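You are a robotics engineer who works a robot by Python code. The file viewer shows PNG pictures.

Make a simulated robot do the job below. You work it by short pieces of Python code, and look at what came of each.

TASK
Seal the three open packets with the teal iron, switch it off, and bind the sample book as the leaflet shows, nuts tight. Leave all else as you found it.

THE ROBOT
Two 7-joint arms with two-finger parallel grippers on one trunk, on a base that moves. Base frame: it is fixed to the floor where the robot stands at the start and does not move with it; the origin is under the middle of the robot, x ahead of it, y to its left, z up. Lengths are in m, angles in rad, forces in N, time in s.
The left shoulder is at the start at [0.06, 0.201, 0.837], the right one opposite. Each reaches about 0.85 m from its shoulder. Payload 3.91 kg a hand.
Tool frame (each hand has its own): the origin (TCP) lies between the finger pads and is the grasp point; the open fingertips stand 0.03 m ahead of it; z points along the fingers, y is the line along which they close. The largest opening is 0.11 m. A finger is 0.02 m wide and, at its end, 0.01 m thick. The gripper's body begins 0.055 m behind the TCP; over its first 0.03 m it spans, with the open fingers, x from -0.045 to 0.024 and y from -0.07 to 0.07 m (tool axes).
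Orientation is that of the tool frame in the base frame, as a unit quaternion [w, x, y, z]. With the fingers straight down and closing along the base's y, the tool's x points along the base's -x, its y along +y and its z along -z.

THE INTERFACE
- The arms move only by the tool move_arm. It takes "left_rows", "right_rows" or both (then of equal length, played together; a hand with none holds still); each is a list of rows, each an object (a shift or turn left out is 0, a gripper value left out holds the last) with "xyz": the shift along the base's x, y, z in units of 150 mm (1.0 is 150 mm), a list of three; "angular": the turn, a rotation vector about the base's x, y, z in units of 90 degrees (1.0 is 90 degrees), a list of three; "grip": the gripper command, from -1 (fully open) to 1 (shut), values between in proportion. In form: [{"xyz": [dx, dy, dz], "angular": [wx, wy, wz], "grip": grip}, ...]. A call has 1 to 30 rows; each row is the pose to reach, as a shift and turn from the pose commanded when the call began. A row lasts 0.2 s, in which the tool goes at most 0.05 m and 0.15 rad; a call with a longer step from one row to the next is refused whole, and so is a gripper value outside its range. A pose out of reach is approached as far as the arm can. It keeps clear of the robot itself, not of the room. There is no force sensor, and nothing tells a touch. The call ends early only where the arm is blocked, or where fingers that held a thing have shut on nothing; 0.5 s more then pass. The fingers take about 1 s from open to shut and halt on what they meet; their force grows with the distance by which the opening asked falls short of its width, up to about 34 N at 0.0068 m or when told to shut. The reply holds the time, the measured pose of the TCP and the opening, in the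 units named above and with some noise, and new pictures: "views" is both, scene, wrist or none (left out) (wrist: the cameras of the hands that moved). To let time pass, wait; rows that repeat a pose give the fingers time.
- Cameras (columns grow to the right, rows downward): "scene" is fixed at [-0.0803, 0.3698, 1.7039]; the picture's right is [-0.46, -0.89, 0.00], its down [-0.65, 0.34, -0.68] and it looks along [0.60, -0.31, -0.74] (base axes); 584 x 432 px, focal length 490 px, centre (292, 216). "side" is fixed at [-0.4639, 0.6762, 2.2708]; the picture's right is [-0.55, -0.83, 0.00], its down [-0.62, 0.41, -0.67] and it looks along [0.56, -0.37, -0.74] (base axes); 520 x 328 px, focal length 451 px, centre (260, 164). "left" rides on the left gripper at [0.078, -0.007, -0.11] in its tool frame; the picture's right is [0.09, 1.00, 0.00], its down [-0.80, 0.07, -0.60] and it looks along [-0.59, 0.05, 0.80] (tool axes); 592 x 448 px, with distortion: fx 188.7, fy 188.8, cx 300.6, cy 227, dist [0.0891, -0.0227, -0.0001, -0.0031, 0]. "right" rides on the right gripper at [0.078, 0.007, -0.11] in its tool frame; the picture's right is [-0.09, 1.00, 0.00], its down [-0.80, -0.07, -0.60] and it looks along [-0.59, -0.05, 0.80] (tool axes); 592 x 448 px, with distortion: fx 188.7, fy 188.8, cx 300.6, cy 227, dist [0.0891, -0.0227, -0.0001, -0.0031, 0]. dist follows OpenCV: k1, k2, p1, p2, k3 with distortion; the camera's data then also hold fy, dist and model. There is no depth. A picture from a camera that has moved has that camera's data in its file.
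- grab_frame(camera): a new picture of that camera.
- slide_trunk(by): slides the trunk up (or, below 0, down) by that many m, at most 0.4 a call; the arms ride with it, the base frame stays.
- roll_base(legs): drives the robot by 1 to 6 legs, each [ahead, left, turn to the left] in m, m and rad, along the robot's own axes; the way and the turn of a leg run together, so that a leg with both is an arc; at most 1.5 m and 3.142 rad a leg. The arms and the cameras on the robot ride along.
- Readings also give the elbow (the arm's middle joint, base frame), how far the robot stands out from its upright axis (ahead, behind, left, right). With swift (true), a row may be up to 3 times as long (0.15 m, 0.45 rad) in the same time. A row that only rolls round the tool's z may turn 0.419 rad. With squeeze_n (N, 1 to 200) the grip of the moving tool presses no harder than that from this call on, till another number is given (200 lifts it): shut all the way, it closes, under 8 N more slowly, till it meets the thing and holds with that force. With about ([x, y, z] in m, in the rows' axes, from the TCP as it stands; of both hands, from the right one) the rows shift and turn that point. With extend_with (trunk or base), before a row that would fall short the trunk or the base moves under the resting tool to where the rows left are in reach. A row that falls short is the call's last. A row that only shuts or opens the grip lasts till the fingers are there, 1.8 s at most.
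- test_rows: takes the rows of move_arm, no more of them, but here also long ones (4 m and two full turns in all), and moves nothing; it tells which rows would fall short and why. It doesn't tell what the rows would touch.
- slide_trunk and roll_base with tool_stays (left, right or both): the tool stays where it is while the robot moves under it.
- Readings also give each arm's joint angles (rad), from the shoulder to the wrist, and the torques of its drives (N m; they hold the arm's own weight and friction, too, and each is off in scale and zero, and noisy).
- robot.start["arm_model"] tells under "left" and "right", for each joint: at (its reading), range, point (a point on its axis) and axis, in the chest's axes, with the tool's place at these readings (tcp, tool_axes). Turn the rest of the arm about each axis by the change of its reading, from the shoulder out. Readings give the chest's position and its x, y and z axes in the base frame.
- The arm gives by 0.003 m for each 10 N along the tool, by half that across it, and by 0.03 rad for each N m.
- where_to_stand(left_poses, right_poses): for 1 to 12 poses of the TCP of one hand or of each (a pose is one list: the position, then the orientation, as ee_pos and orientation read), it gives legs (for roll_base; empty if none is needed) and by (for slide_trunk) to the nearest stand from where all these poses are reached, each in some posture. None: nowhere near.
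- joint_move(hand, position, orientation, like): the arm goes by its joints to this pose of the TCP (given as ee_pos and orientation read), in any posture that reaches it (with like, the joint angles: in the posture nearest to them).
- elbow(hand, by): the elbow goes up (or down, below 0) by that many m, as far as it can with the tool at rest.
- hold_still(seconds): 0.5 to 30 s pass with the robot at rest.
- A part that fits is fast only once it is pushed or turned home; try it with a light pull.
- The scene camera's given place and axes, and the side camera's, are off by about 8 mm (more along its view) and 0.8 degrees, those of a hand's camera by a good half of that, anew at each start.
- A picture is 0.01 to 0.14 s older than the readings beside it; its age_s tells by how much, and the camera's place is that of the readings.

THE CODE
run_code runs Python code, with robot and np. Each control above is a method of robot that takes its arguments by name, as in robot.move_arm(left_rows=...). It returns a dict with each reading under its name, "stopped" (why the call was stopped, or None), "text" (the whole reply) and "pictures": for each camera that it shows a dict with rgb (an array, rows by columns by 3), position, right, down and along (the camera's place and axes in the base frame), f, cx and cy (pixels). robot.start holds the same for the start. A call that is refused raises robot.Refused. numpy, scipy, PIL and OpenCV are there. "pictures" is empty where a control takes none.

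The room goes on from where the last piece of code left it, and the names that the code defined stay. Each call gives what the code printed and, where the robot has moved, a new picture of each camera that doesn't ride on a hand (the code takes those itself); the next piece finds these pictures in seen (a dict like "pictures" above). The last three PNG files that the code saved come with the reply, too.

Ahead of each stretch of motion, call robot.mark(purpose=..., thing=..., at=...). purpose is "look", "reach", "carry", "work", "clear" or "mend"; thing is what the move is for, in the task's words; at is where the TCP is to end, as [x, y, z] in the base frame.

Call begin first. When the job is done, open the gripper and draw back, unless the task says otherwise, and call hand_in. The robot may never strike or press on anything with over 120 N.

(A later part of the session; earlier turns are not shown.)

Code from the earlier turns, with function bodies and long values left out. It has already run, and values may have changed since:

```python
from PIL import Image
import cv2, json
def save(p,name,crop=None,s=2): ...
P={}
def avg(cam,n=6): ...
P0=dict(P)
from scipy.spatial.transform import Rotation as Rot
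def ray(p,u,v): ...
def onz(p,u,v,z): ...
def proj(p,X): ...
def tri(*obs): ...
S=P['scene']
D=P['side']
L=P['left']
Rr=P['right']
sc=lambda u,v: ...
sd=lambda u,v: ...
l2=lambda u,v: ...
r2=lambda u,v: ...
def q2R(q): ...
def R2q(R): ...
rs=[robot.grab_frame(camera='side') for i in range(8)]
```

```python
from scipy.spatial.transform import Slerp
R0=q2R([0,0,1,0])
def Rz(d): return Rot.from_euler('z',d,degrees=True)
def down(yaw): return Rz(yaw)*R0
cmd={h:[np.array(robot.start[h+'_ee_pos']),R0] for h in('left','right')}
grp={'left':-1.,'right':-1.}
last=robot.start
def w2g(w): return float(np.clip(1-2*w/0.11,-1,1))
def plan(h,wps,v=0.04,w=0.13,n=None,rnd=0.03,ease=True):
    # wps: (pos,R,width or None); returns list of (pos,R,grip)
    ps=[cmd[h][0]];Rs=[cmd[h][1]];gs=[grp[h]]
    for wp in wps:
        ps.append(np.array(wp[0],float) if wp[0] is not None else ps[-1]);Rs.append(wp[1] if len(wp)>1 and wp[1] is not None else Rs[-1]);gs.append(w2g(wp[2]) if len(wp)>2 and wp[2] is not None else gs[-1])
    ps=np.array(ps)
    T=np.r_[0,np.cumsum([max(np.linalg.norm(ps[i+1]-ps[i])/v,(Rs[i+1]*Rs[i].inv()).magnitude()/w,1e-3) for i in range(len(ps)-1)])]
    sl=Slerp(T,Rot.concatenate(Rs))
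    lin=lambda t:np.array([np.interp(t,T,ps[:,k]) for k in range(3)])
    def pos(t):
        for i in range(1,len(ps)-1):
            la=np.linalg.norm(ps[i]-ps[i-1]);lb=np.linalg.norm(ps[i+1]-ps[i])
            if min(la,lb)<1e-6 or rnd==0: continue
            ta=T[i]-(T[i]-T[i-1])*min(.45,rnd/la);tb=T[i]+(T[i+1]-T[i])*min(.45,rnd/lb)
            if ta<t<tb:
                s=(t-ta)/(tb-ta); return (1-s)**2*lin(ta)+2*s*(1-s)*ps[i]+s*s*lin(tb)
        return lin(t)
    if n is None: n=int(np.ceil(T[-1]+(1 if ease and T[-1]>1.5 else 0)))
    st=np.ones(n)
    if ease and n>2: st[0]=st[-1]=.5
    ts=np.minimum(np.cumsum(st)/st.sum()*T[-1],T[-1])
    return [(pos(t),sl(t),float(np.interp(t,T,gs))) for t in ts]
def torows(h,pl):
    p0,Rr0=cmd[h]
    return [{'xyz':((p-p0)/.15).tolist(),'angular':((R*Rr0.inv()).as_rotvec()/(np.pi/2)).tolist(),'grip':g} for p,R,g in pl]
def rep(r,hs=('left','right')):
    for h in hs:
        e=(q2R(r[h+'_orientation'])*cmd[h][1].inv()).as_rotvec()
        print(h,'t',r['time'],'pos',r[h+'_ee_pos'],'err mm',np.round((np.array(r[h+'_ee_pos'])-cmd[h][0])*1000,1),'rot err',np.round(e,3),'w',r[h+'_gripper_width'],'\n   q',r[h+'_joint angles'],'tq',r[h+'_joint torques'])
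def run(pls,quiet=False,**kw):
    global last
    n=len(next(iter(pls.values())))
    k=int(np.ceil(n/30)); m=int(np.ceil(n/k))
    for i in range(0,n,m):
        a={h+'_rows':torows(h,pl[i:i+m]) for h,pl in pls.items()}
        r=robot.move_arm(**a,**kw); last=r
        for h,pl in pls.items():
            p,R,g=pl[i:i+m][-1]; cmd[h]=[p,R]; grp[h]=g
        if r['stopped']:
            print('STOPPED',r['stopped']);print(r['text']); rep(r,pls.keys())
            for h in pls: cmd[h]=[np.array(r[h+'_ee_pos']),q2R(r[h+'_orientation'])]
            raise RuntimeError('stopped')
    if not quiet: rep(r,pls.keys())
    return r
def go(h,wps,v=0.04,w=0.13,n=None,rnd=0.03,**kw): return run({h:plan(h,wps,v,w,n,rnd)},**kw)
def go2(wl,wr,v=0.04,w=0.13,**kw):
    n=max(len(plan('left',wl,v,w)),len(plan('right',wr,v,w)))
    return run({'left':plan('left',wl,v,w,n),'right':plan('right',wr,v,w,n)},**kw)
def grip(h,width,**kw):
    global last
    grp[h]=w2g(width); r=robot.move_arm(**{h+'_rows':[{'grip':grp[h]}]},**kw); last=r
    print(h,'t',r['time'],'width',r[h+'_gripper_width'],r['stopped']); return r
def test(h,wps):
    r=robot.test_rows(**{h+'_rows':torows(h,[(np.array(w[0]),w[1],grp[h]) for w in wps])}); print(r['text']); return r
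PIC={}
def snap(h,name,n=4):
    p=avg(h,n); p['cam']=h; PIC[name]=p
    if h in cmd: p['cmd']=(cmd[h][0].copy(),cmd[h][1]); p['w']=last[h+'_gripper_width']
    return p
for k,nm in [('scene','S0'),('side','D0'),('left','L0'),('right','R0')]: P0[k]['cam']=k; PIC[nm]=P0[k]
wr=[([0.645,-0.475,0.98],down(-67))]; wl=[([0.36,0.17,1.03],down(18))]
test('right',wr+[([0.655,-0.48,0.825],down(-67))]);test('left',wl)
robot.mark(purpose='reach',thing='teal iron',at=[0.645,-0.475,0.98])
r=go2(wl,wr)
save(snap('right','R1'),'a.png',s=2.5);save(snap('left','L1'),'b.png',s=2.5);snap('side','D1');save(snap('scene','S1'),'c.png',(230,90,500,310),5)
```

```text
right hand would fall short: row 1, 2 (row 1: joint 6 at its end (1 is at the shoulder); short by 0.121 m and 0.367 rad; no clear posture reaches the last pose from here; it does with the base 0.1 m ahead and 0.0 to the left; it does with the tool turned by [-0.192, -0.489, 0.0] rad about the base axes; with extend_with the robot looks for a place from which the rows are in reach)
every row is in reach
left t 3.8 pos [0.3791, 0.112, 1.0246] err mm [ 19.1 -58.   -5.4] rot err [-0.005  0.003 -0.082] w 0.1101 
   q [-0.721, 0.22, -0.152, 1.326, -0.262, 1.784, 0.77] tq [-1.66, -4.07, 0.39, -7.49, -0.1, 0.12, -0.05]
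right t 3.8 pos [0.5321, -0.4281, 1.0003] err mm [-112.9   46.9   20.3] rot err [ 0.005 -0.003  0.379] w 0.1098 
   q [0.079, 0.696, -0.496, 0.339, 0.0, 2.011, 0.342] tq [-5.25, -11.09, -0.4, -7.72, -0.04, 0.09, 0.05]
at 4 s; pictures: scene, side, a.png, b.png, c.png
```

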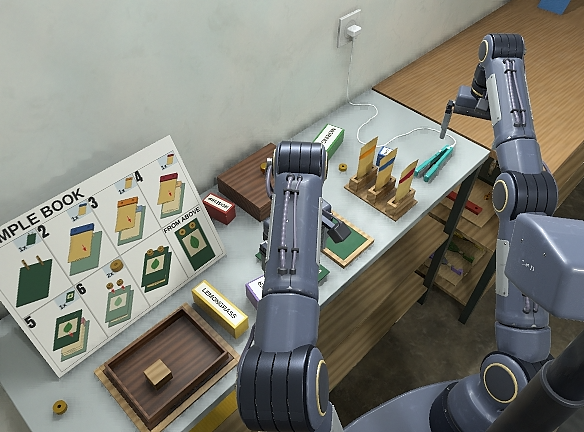

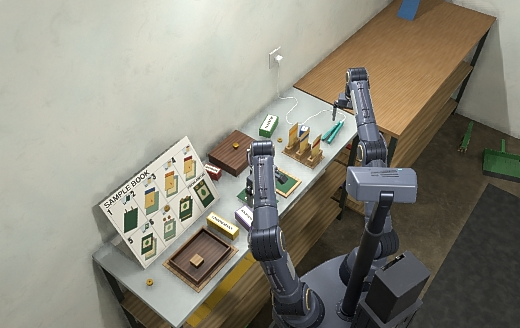

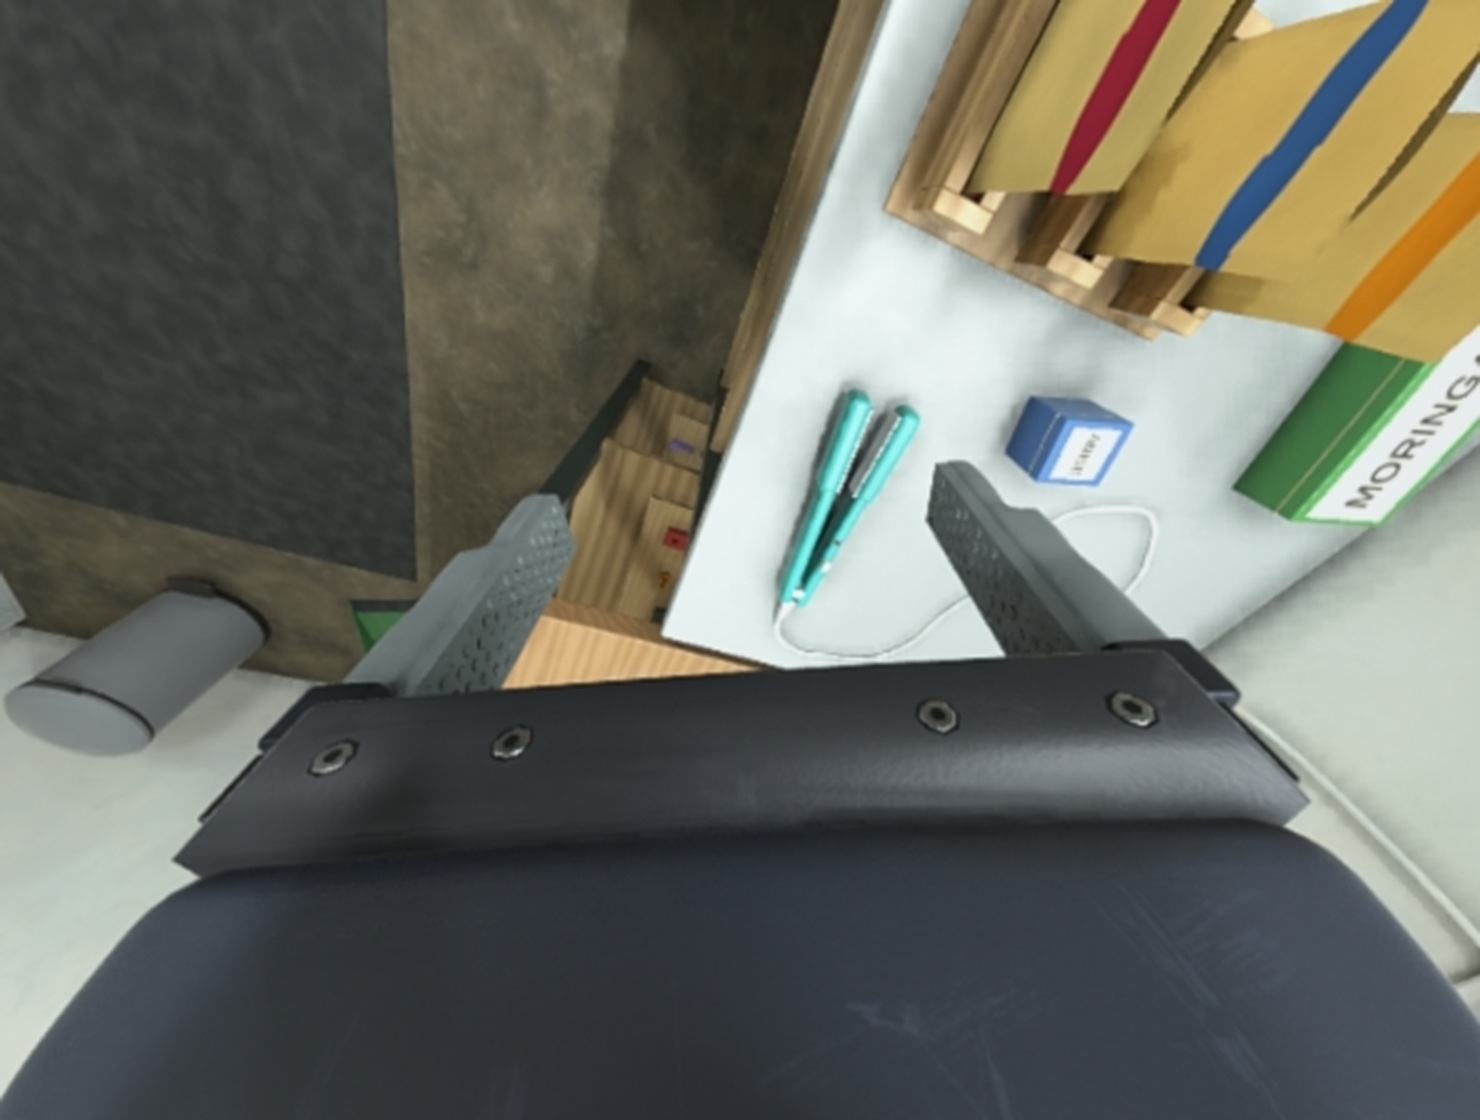

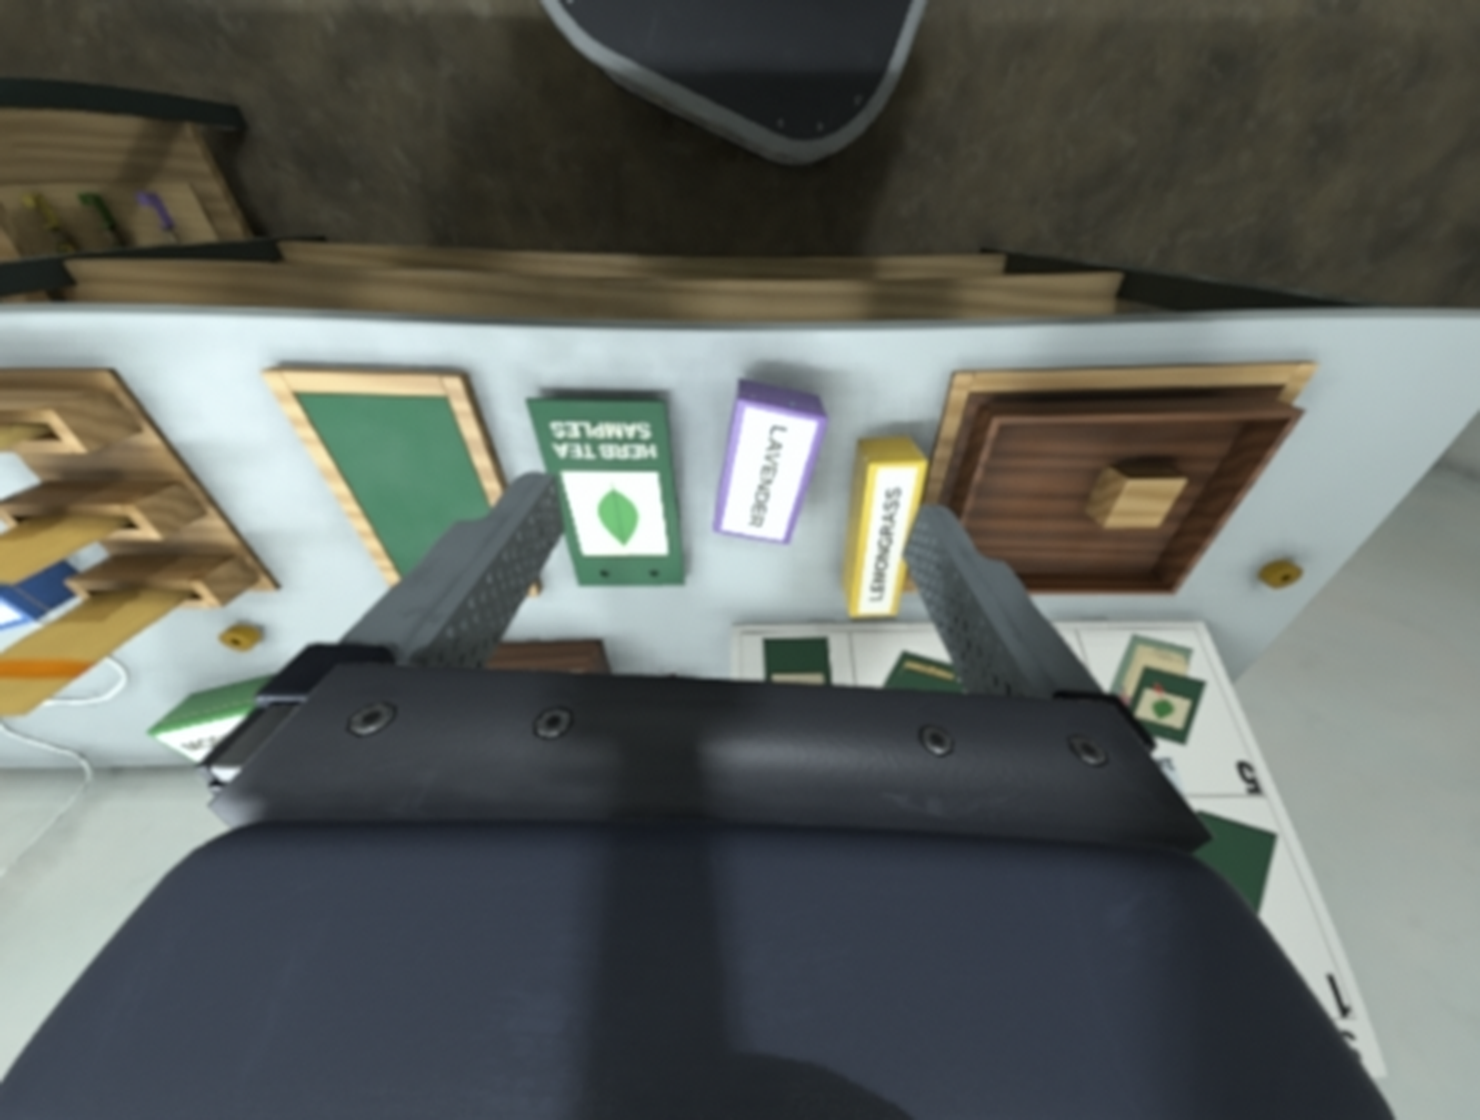

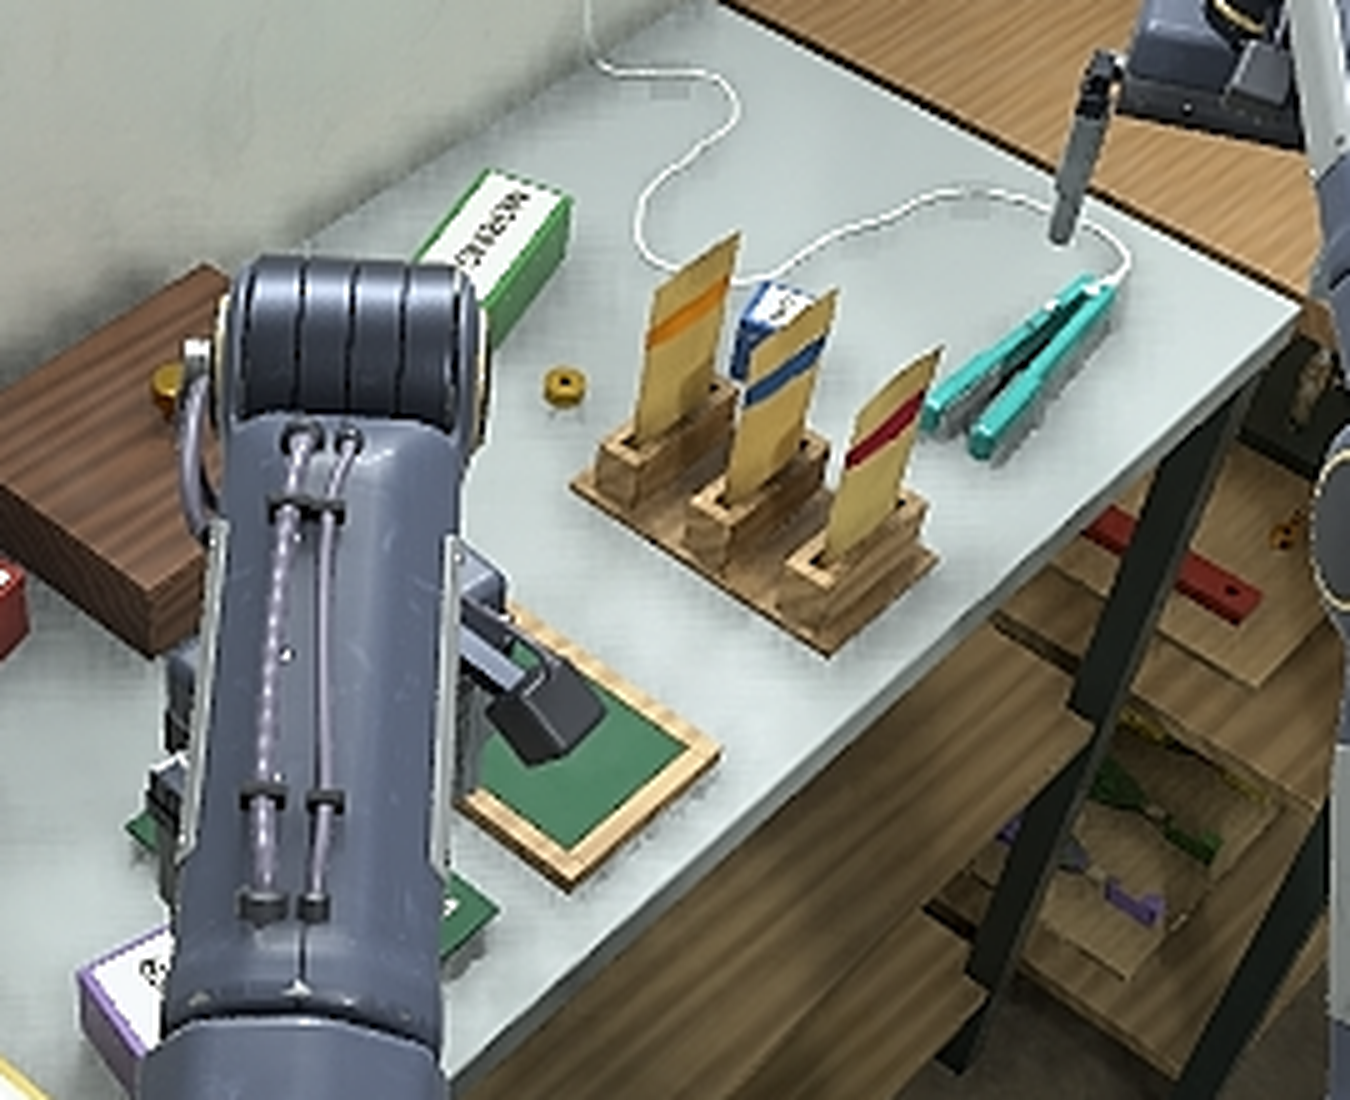

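```python
print(r['text']); print(r.keys())
for h in cmd: cmd[h]=[np.array(r[h+'_ee_pos']),q2R(r[h+'_orientation'])]
def zoom(p,name,crop,s=6,step=10,pts=None):
    from PIL import ImageDraw
    im=Image.fromarray(np.clip(p['rgb'],0,255).astype(np.uint8)).crop(crop)
    im=im.resize((int(im.width*s),int(im.height*s)),Image.BICUBIC); d=ImageDraw.Draw(im)
    if pts is not None:
        for u,v in proj(p,np.array(pts)):
            x=(u-crop[0]+.5)*s;y=(v-crop[1]+.5)*s; d.line([x-5,y,x+5,y],fill=(255,0,255));d.line([x,y-5,x,y+5],fill=(255,0,255))
    im.save(name)
    return lambda u,v:(crop[0]+u/s-.5,crop[1]+v/s-.5)
zR1a=zoom(PIC['R1'],'a.png',(290,140,400,270),9)
zR1b=zoom(PIC['R1'],'b.png',(340,0,592,220),5)
zL1=zoom(PIC['L1'],'c.png',(0,120,300,310),5)
```

```text
time: 3.8
left_ee_pos: [0.3791, 0.112, 1.0246]
left_orientation: [-0.002, -0.116, 0.993, -0.002]
left_gripper_width: 0.1101
left_joint angles: [-0.721, 0.22, -0.152, 1.326, -0.262, 1.784, 0.77]
left_joint torques: [-1.66, -4.07, 0.39, -7.49, -0.1, 0.12, -0.05]
left_elbow: [0.1141, 0.271, 1.163]
right_ee_pos: [0.5321, -0.4281, 1.0003]
right_orientation: [0.0, 0.385, 0.923, 0.003]
right_gripper_width: 0.1098
right_joint angles: [0.079, 0.696, -0.496, 0.339, 0.0, 2.011, 0.342]
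right_joint torques: [-5.25, -11.09, -0.4, -7.72, -0.04, 0.09, 0.05]
right_elbow: [0.2769, -0.3061, 1.0729]
right hand out of reach, approached as far as the arm can: row 8 (row 8: joint 6 at its end (1 is at the shoulder); short by 0.03 m and 0.087 rad)
left joints allow a turn about the tool's z of: [3.84, -2.269]
right joints allow a turn about the tool's z of: [2.618, -3.316]
trunk travel left (down, up): [-0.281, 0.309]
robot x, y, heading: [-0.0004, -0.0016, 0.0]
stands out: [0.59, 0.287, 0.345, 0.486]
chest position: [0.002, -0.0006, 0.8369]
chest axes: [[1.0, 0.0, -0.0017], [0.0, 1.0, 0.0005], [0.0017, -0.0005, 1.0]]
dict_keys(['stopped', 'text', 'time', 'left_ee_pos', 'left_orientation', 'left_gripper_width', 'left_joint angles', 'left_joint torques', 'left_elbow', 'right_ee_pos', 'right_orientation', 'right_gripper_width', 'right_joint angles', 'right_joint torques', 'right_elbow', 'right hand out of reach, approached as far as the arm can', "left joints allow a turn about the tool's z of", "right joints allow a turn about the tool's z of", 'trunk travel left (down, up)', 'robot x, y, heading', 'stands out', 'chest position', 'chest axes', 'pictures'])
at 4 s; pictures: a.png, b.png, c.png
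```

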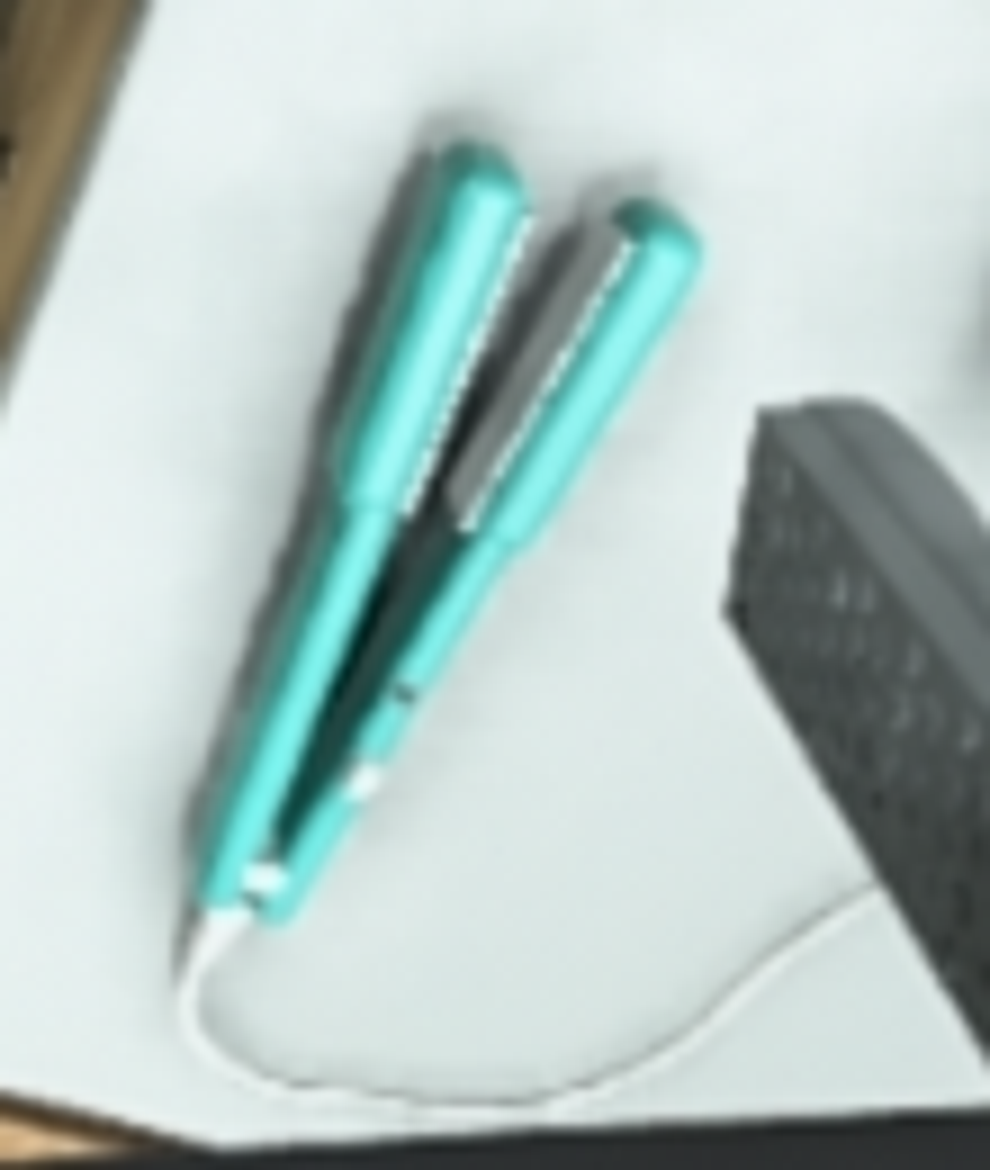

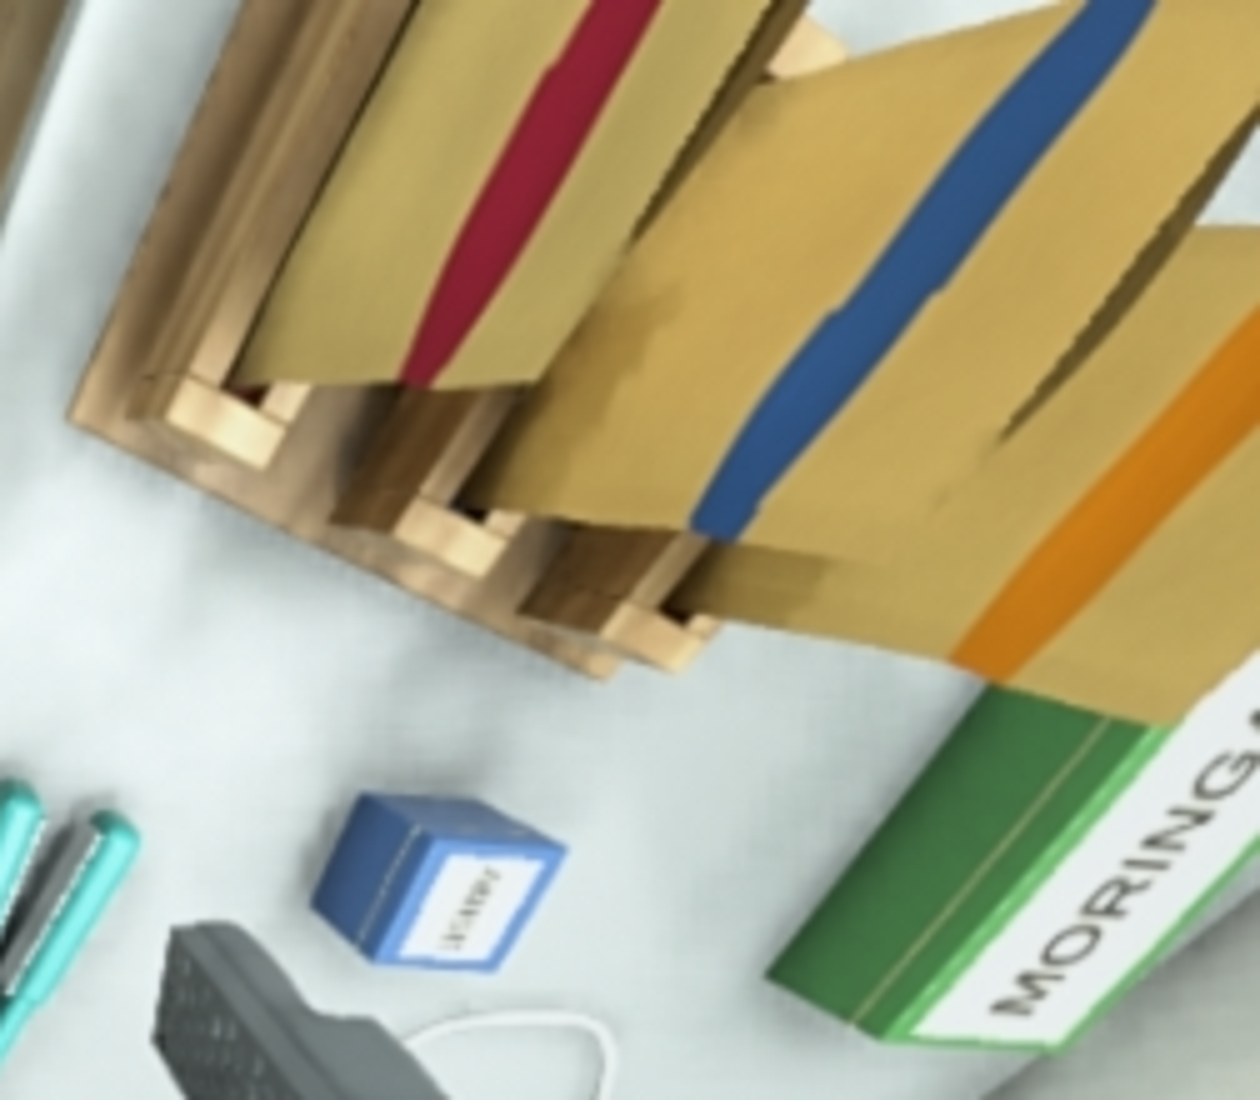

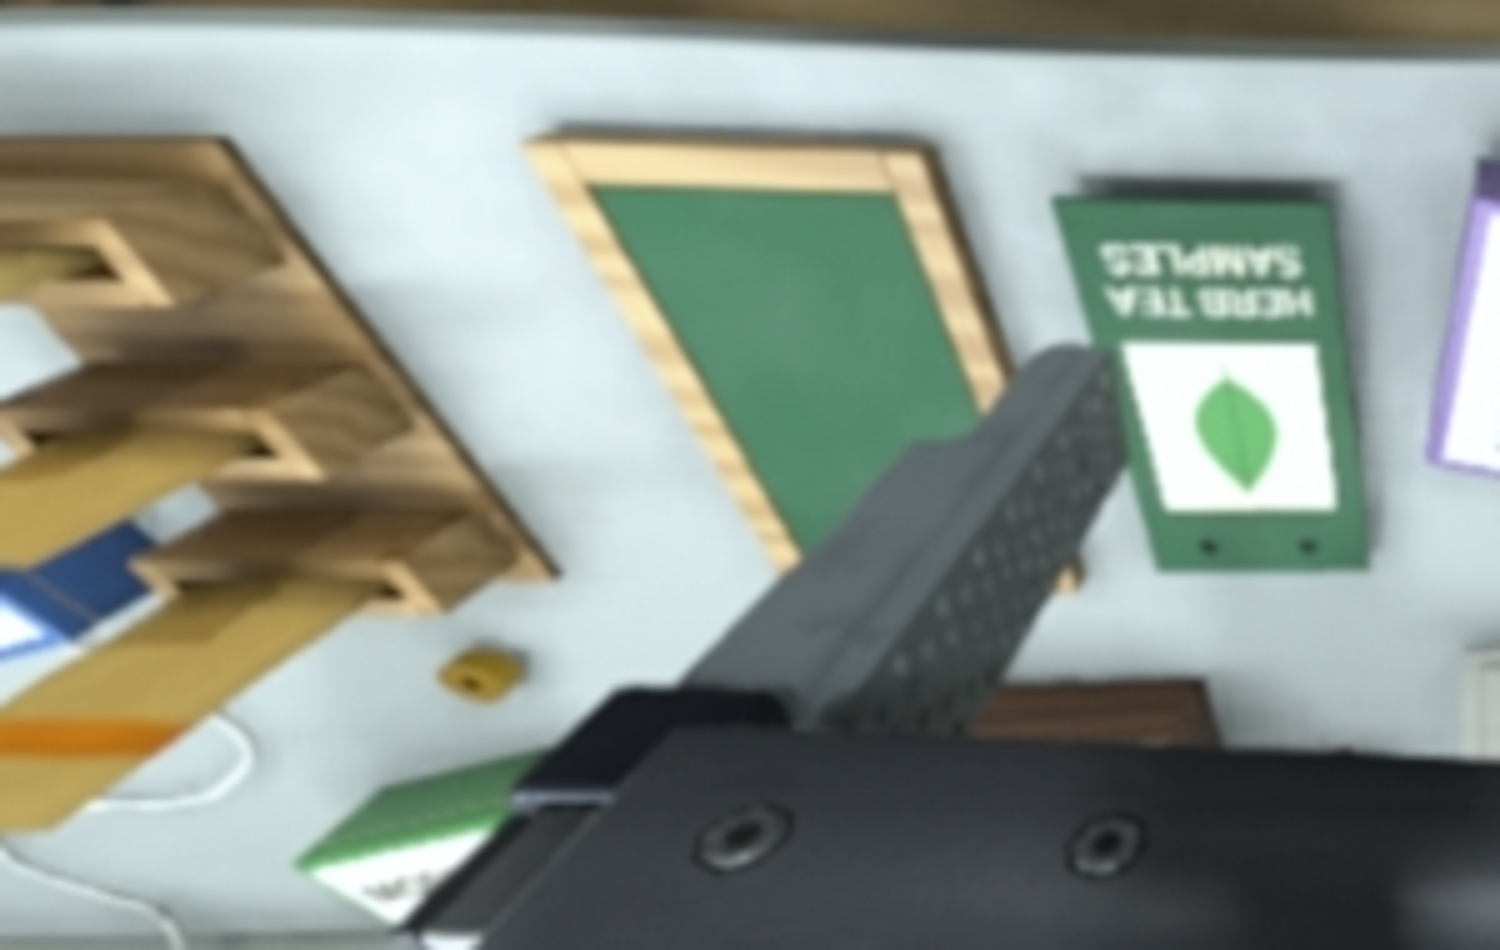

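```python
zfR=zoom(PIC['R1'],'a.png',(170,170,430,280),6)
zfL=zoom(PIC['L0'],'b.png',(170,170,430,280),6)
zD1=zoom(PIC['D1'],'c.png',(230,60,390,210),8)
print(PIC['R0']['position'],PIC['R1']['position'])
```

```text
[ 0.2168 -0.3275  1.1539] [ 0.4827 -0.3687  1.1122]
at 4 s; pictures: a.png, b.png, c.png
```

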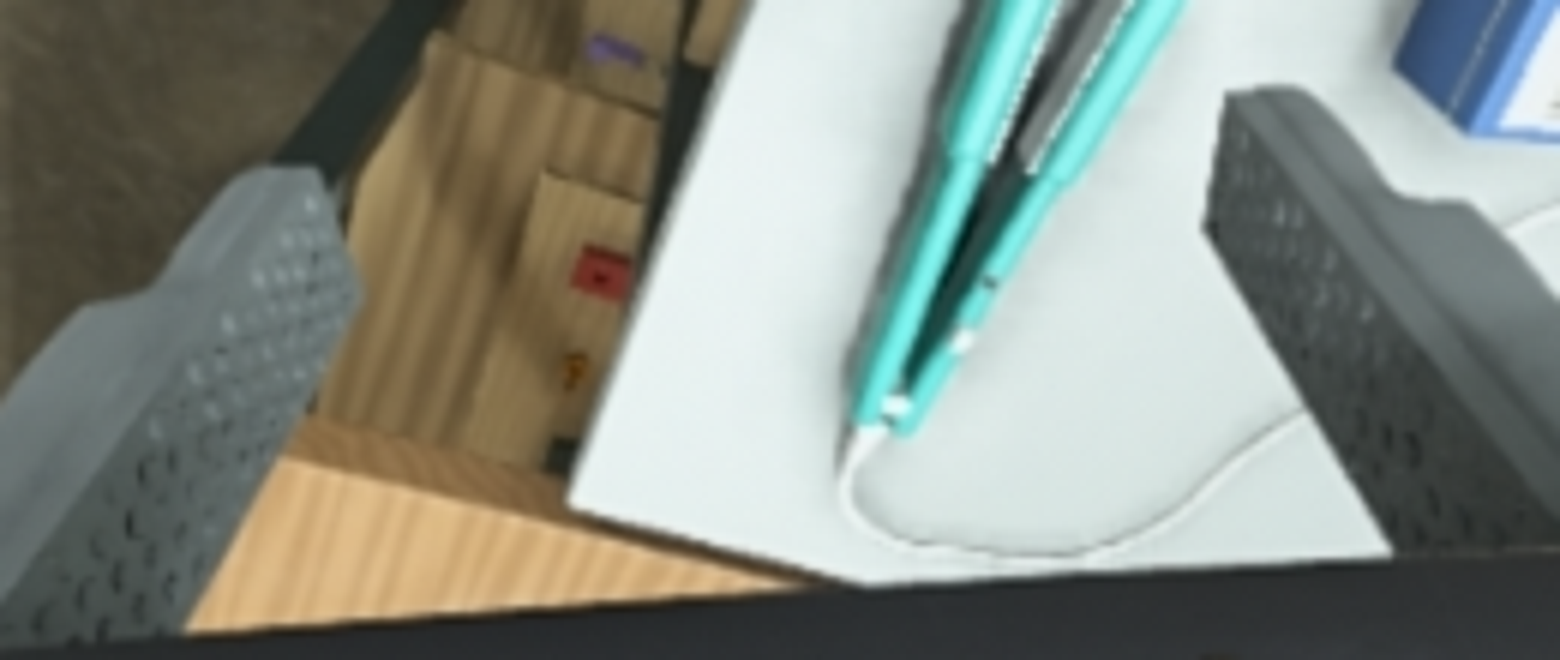

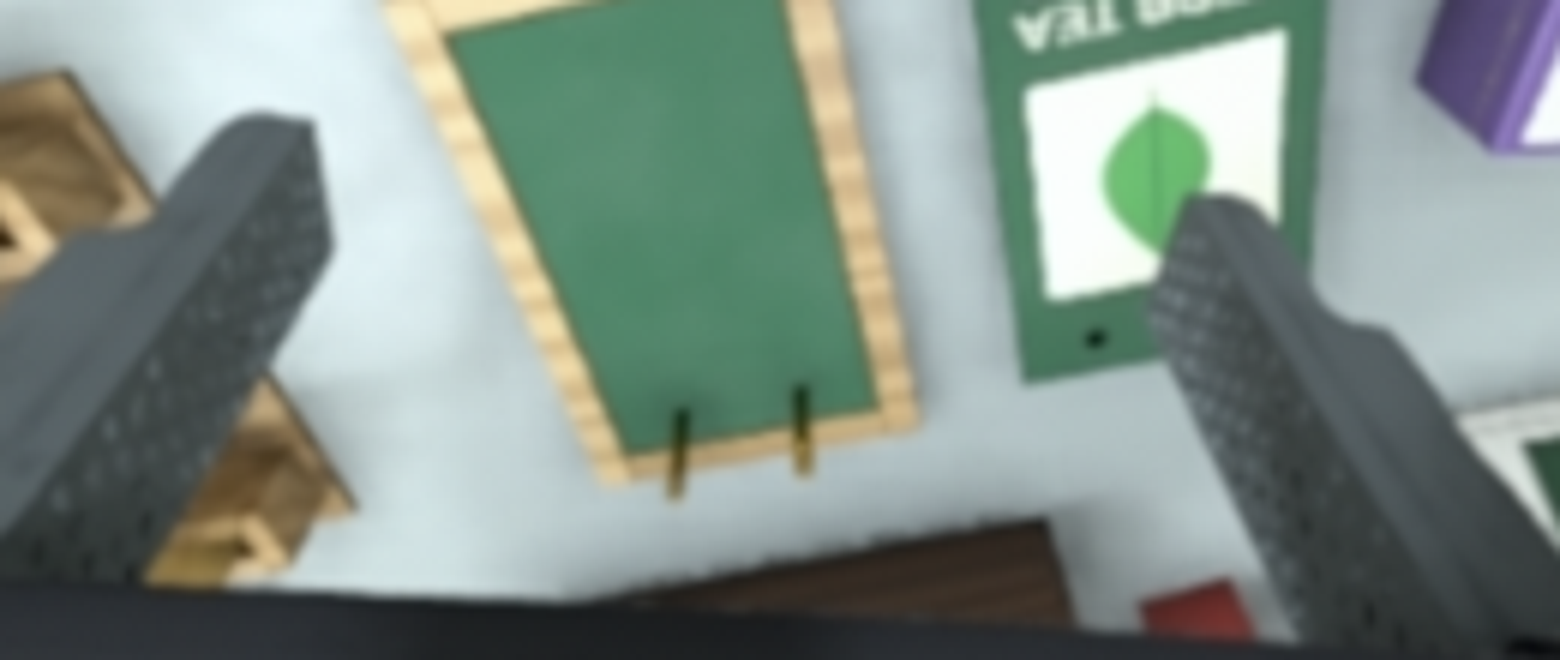

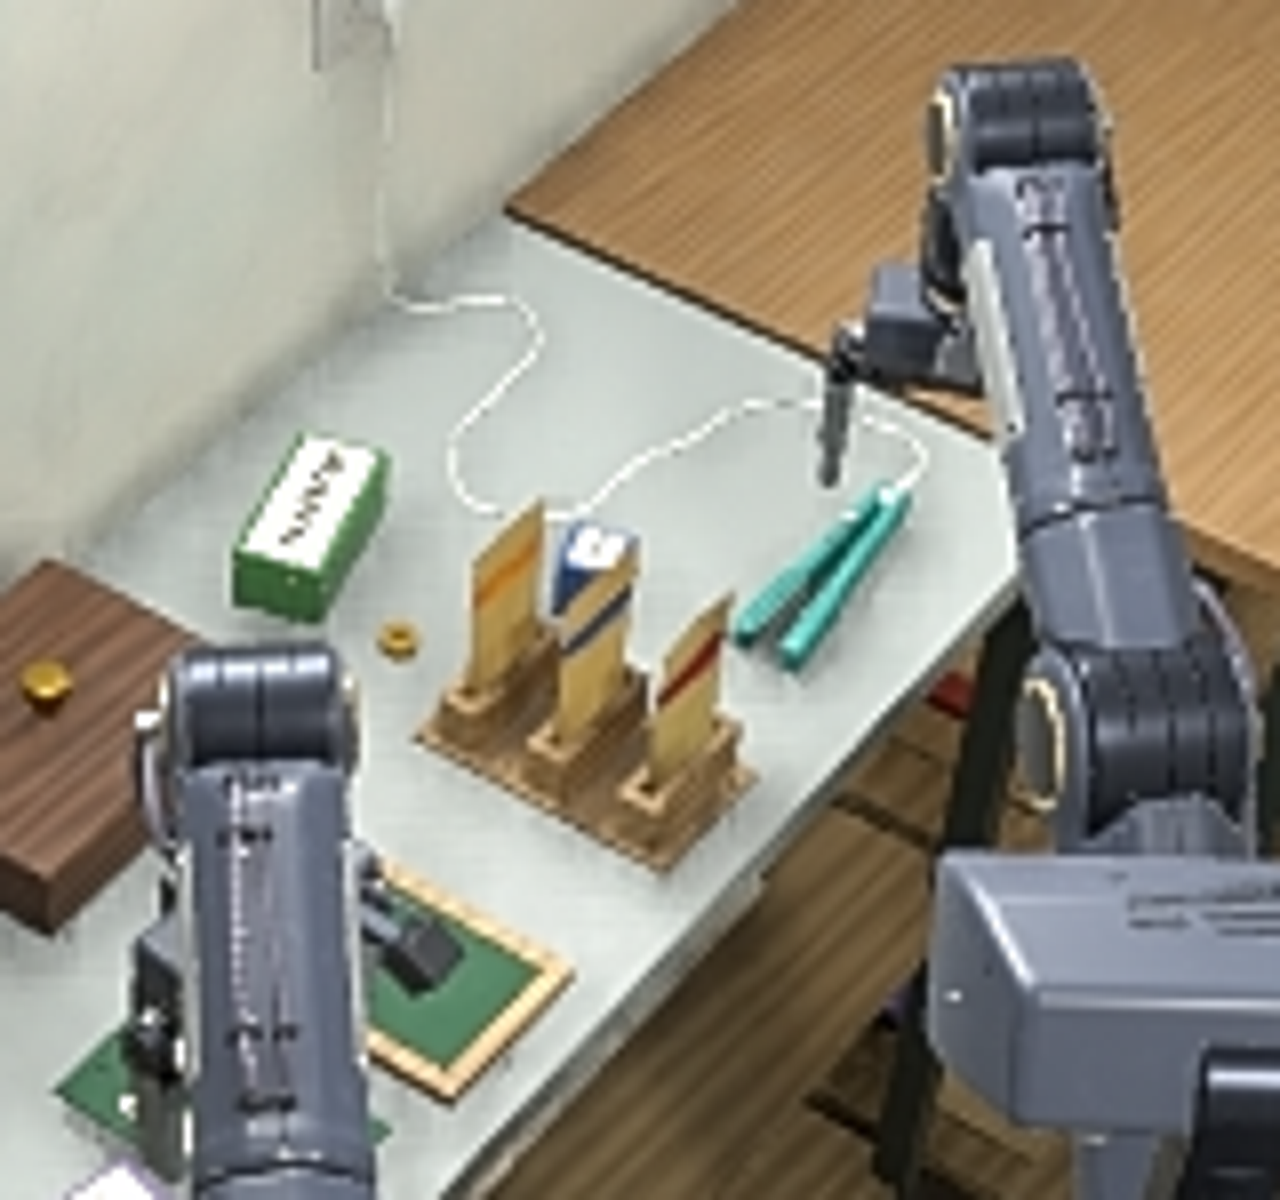

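```python
from scipy.optimize import least_squares
for nm,h,rr in [('L0','left',robot.start),('L1','left',r),('R0','right',robot.start),('R1','right',r)]:
    p=PIC[nm];Rt=q2R(rr[h+'_orientation']).inv()
    print(nm,Rt.apply(p['position']-rr[h+'_ee_pos']),Rt.apply(p['right']),Rt.apply(p['down']),Rt.apply(p['along']))
for i in range(4):
    p=robot.grab_frame(camera='right')['pictures']['right'];print(p['position'],p['along'])
def mount(h):
    s=1 if h=='right' else -1; a=np.radians(36.55); b=np.radians(5)*s
    p={k:v for k,v in PIC['R0'].items() if k!='rgb'}; p['cam']=h
    p['position']=np.array([0.0780,0.0068*s,-0.110]);p['right']=np.array([-np.sin(b),np.cos(b),0]);p['along']=np.array([-np.sin(a)*np.cos(b),-np.sin(a)*np.sin(b),np.cos(a)]);p['down']=np.cross(p['along'],p['right']);return p
PIC['TL']=mount('left');PIC['TR']=mount('right')
def Z(nm,x0,y0,s): return lambda u,v:(nm,x0+u/s-.5,y0+v/s-.5)
S0c=Z('S0',270,90,6);S0a=Z('S0',0,125,5);S0f=Z('S0',0,0,2.5);S1=Z('S1',230,90,5);D0=Z('D0',80,100,5);D1=Z('D1',230,60,8)
L0=Z('L0',0,0,2);L0a=Z('L0',0,150,5);L0b=Z('L0',220,120,6);L1=Z('L1',0,120,5);L1f=Z('L1',0,0,2.5);R0_=Z('R0',0,0,2);R1a=Z('R1',290,140,9);R1b=Z('R1',340,0,5);R1f=Z('R1',0,0,2.5)
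TR=Z('TR',170,170,6);TL=Z('TL',170,170,6)
OBS={
'rackNL':[S1(828,652),L1(219,141),L0a(903,160),R0_(694,474),D1(664,868)],
'rackFL':[S1(570,485),L1(550,578),L0a(1140,527),D1(415,737)],
'rackNR':[S1(940,556),R1b(72,417),L0a(623,222),R0_(619,496),D1(760,775)],
'hRNL':[S1(820,588),L1(108,220),L0a(858,250)],
'hRFL':[S1(786,563),L1(174,303),D1(621,795)],
'hRNR':[S1(923,503),R1b(165,420),L0a(585,305),D1(742,729)],
'hBNL':[S1(722,522),L1(272,412)],'hBFL':[S1(688,498),L1(322,477),D1(527,742)],'hBNR':[S1(830,445),R1b(393,533)],
'hONL':[S1(632,462),L1(403,565),L0a(1066,530)],'hOFL':[S1(598,440),L1(443,613),L0a(1090,572)],'hONR':[R1b(600,635),L1(130,562)],
'jigNR':[S1(720,748),L1(527,143),L0b(82,298),D1(573,970)],'jigNL':[S1(570,882),L1(923,150),L0b(510,196),R0_(900,409),D1(450,1098)],
'jigFL':[S0c(115,812),L0b(622,727),D0(866,385),L1(1078,590)],
'brdNR':[S1(687,746),L1(586,184),L0b(146,335),D1(540,968)],'brdNL':[S1(566,850),L1(895,194),L0b(474,258),D1(446,1068),R0_(887,426)],
'brdFL':[S0c(158,808),L0b(580,708)],
'covNR':[S1(499,908),L1(1053,198),L0b(663,212),R0_(946,396)],'covNL':[L1(1328,205),L0b(1042,115),R0_(1062,373)],
'covFR':[L1(1160,571),L0b(724,686),R0_(936,511),S0c(75,870),D0(853,420)],'covFL':[L1(1370,568),S1(126,824),D1(55,1090),R0_(1028,490)],
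'covhR':[L1(1209,546),L0b(796,638),S0c(55,915),R0_(963,499)],'covhL':[L1(1308,546),R0_(1006,488)],
'nut2':[S1(565,381),L1(470,683),D1(398,635)],'nut1':[S0f(149,1015),D0(347,908),L1f(1290,577)],
'sw':[S1(1050,308),R1a(365,780),L0a(215,507),D1(850,517)],
'hinge':[S1(1094,289),R1a(265,878),D1(888,495)],
'pRr':[S1(944,346),R1b(535,381),L0a(300,589),D1(733,590)],
'pOr':[S1(739,230),R1b(1178,730),D1(543,499)],'pOl':[S1(655,290),L1(50,828),D1(472,565)],
'tabNR':[S1(1301,305),R1f(665,636),D0(1428,105)],
'leafL':[S0a(298,1265),D0(322,845),L1f(1203,622)],'leafR':[S0a(1135,642),D0(700,487),L1f(733,626),R0_(1055,506)],
'trayNR':[S0f(606,898),D0(793,749),L1f(953,373),L0(1106,164)],'trayNL':[D0(590,960),L1f(1318,364)],
'postLt':[S0c(224,735),D0(915,343),L0b(505,770)],'postRt':[S0c(293,685),L0b(375,793)],
'postLb':[S0c(222,793),D0(915,372),L0b(501,690)],'postRb':[S0c(288,746),D0(942,345),L0b(383,713)],
'blueboxFR':[S1(765,281),R1b(495,973),D1(573,520)],
'morNRt':[S1(572,197),R1b(885,1040),D1(387,450)],
}
del OBS['blueboxFR']
TOOLOBS=[(TR(317,168),(1,-1)),(TR(362,298),(-1,-1)),(TR(1227,92),(1,1)),(TR(1203,228),(-1,1)),
 (TL(312,120),(1,-1)),(TL(335,248),(-1,-1)),(TL(1186,197),(1,1)),(TL(1146,315),(-1,1))]
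CAM={c:np.zeros(6) for c in ['scene','side','left','right']}
def corr(p,d=None):
    d=CAM[p['cam']] if d is None else d
    M=np.stack([p['right'],p['down'],p['along']],1); q=dict(p)
    q['position']=p['position']+M@d[:3]; M=M@Rot.from_rotvec(d[3:]).as_matrix()
    q['right'],q['down'],q['along']=M.T; return q
PT={};PD={}
def C(nm): return corr(PIC[nm],CAM[PIC[nm]['cam']]+PD.get(nm,0))
def bundle(verbose=True):
    names=list(OBS); cams=list(CAM)
    pics=sorted({o[0] for n in names for o in OBS[n]}); hp=[p for p in pics if PIC[p]['cam'] in cmd]
    X0=[PT[n] if n in PT else tri(*[(C(a),u,v) for a,u,v in OBS[n]])[0] for n in names]
    idx={p:[(i,o[1],o[2]) for i,n in enumerate(names) for o in OBS[n] if o[0]==p] for p in pics}
    lab=[(p,names[i]) for p in pics for i,_,_ in idx[p]]
    def f(x):
        d={c:x[6*i:6*i+6] for i,c in enumerate(cams)}; e=x[24:26]; pd=x[26:26+6*len(hp)].reshape(-1,6); X=x[26+6*len(hp):].reshape(-1,3); res=[]
        for p in pics:
            a=np.array(idx[p]); dd=d[PIC[p]['cam']]+(pd[hp.index(p)] if p in hp else 0)
            res.append(((proj(corr(PIC[p],dd),X[a[:,0].astype(int)])-a[:,1:])/0.4).ravel())
        for (nm,u,v),(sx,sy) in TOOLOBS:
            res.append((proj(corr(PIC[nm],d[PIC[nm]['cam']]),[sx*e[0],sy*.055,e[1]])[0]-[u,v])/0.5)
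        for c in cams:
            s=(0.008,0.014) if c in('scene','side') else (0.004,0.008)
            res.append(np.r_[d[c][:3]/s[0],d[c][3:]/s[1]])
        res.append([(e[0]-.01)/.002,(e[1]-.03)/.001]); res.append((pd/np.r_[[.0004]*3,[.0015]*3]).ravel())
        return np.concatenate(res)
    x0=np.r_[np.concatenate([CAM[c] for c in cams]),.01,.03,np.zeros(6*len(hp)),np.ravel(X0)]
    s=least_squares(f,x0,loss='soft_l1',f_scale=2,x_scale=0.01)
    for i,c in enumerate(cams): CAM[c]=s.x[6*i:6*i+6]; print(c,CAM[c])
    for i,p in enumerate(hp): PD[p]=s.x[26+6*i:32+6*i]
    print('tip',s.x[24:26])
    for n,X in zip(names,s.x[26+6*len(hp):].reshape(-1,3)):
        PT[n]=X
        if verbose: print(n,X)
    rr=s.fun[:2*len(lab)].reshape(-1,2)*.4; print('rms',np.sqrt((rr**2).mean()),[(l,np.round(e,1)) for l,e in zip(lab,rr) if np.linalg.norm(e)>1.0]); print('tool',s.fun[2*len(lab):2*len(lab)+2*len(TOOLOBS)]*.5)
bundle()
```

```text
L0 [ 0.078  -0.0065 -0.111 ] [0.0879 0.9961 0.0007] [-0.8005  0.0711 -0.5951] [-0.5929  0.0519  0.8036]
L1 [ 0.0805 -0.0062 -0.1108] [ 0.0888  0.9961 -0.0024] [-0.8013  0.0701 -0.5942] [-0.5917  0.0547  0.8044]
R0 [ 0.0783  0.0061 -0.1097] [-0.087   0.9962  0.0019] [-0.8028 -0.0689 -0.5923] [-0.59   -0.053   0.8057]
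R1 [ 0.0772  0.0073 -0.1117] [-0.0861  0.9963  0.0025] [-0.8013 -0.0677 -0.5945] [-0.5921 -0.0533  0.8042]
[ 0.4827 -0.3687  1.1122] [ 0.3806 -0.4538 -0.8058]
[ 0.4827 -0.3687  1.1122] [ 0.3806 -0.4538 -0.8058]
[ 0.4827 -0.3687  1.1122] [ 0.3806 -0.4538 -0.8058]
[ 0.4827 -0.3687  1.1122] [ 0.3806 -0.4538 -0.8058]
scene [ 0.0028  0.008  -0.0142 -0.0057  0.0049 -0.0262]
side [ 0.0024  0.0027 -0.0004  0.0062 -0.0018 -0.0055]
left [ 0.0009 -0.0046  0.0085 -0.0034  0.0189 -0.0019]
right [ 0.0012 -0.0024  0.0143 -0.0052  0.0049  0.0028]
tip [0.0093 0.029 ]
rackNL [ 0.5122 -0.2418  0.8002]
rackFL [ 0.6719 -0.1885  0.8006]
rackNR [ 0.5418 -0.3313  0.801 ]
hRNL [ 0.5232 -0.239   0.838 ]
hRFL [ 0.5478 -0.2341  0.8359]
hRNR [ 0.5521 -0.3234  0.8346]
hBNL [ 0.5819 -0.2201  0.8372]
hBFL [ 0.6055 -0.2144  0.8368]
hBNR [ 0.609  -0.3036  0.8353]
hONL [ 0.6403 -0.2019  0.836 ]
hOFL [ 0.6647 -0.1974  0.8338]
hONR [ 0.6664 -0.2842  0.8362]
jigNR [ 0.4789 -0.1547  0.8071]
jigNL [ 0.442  -0.0491  0.8067]
jigFL [0.6079 0.0078 0.8084]
brdNR [ 0.4845 -0.1385  0.8116]
brdNL [ 0.4577 -0.0565  0.8089]
brdFL [ 0.6004 -0.0077  0.8095]
covNR [ 0.4414 -0.011   0.8097]
covNL [0.4137 0.0712 0.8109]
covFR [0.585  0.0378 0.8104]
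covFL [0.558  0.1205 0.8096]
covhR [0.5644 0.0556 0.8126]
covhL [0.5518 0.0936 0.812 ]
nut2 [ 0.7345 -0.22    0.8107]
nut1 [0.3919 0.5791 0.8143]
sw [ 0.6623 -0.4945  0.821 ]
hinge [ 0.665  -0.5272  0.8199]
pRr [ 0.5605 -0.3113  0.9387]
pOr [ 0.676  -0.2713  0.9406]
pOl [ 0.6527 -0.2072  0.9401]
tabNR [ 0.621  -0.6504  0.7972]
leafL [0.4545 0.5732 0.8029]
leafR [0.5972 0.1763 0.801 ]
trayNR [0.3391 0.2451 0.798 ]
trayNL [0.2669 0.4525 0.8043]
postLt [ 0.596  -0.0342  0.8465]
postRt [ 0.6089 -0.0727  0.8459]
postLb [ 0.5951 -0.0347  0.8104]
postRb [ 0.6087 -0.0726  0.809 ]
morNRt [ 0.8403 -0.2838  0.8417]
rms 0.41803982226058917 [(('R0', 'covNR'), array([-0.2,  5.5]))]
tool [-0.3253 -0.0842  0.318  -0.7463 -0.1711  0.3269  0.1121  0.291   0.1402
  0.0901  0.0179  0.4896  0.1937 -0.2763 -0.188  -0.3594]
at 4 s; pictures: none, as the robot has not moved
```

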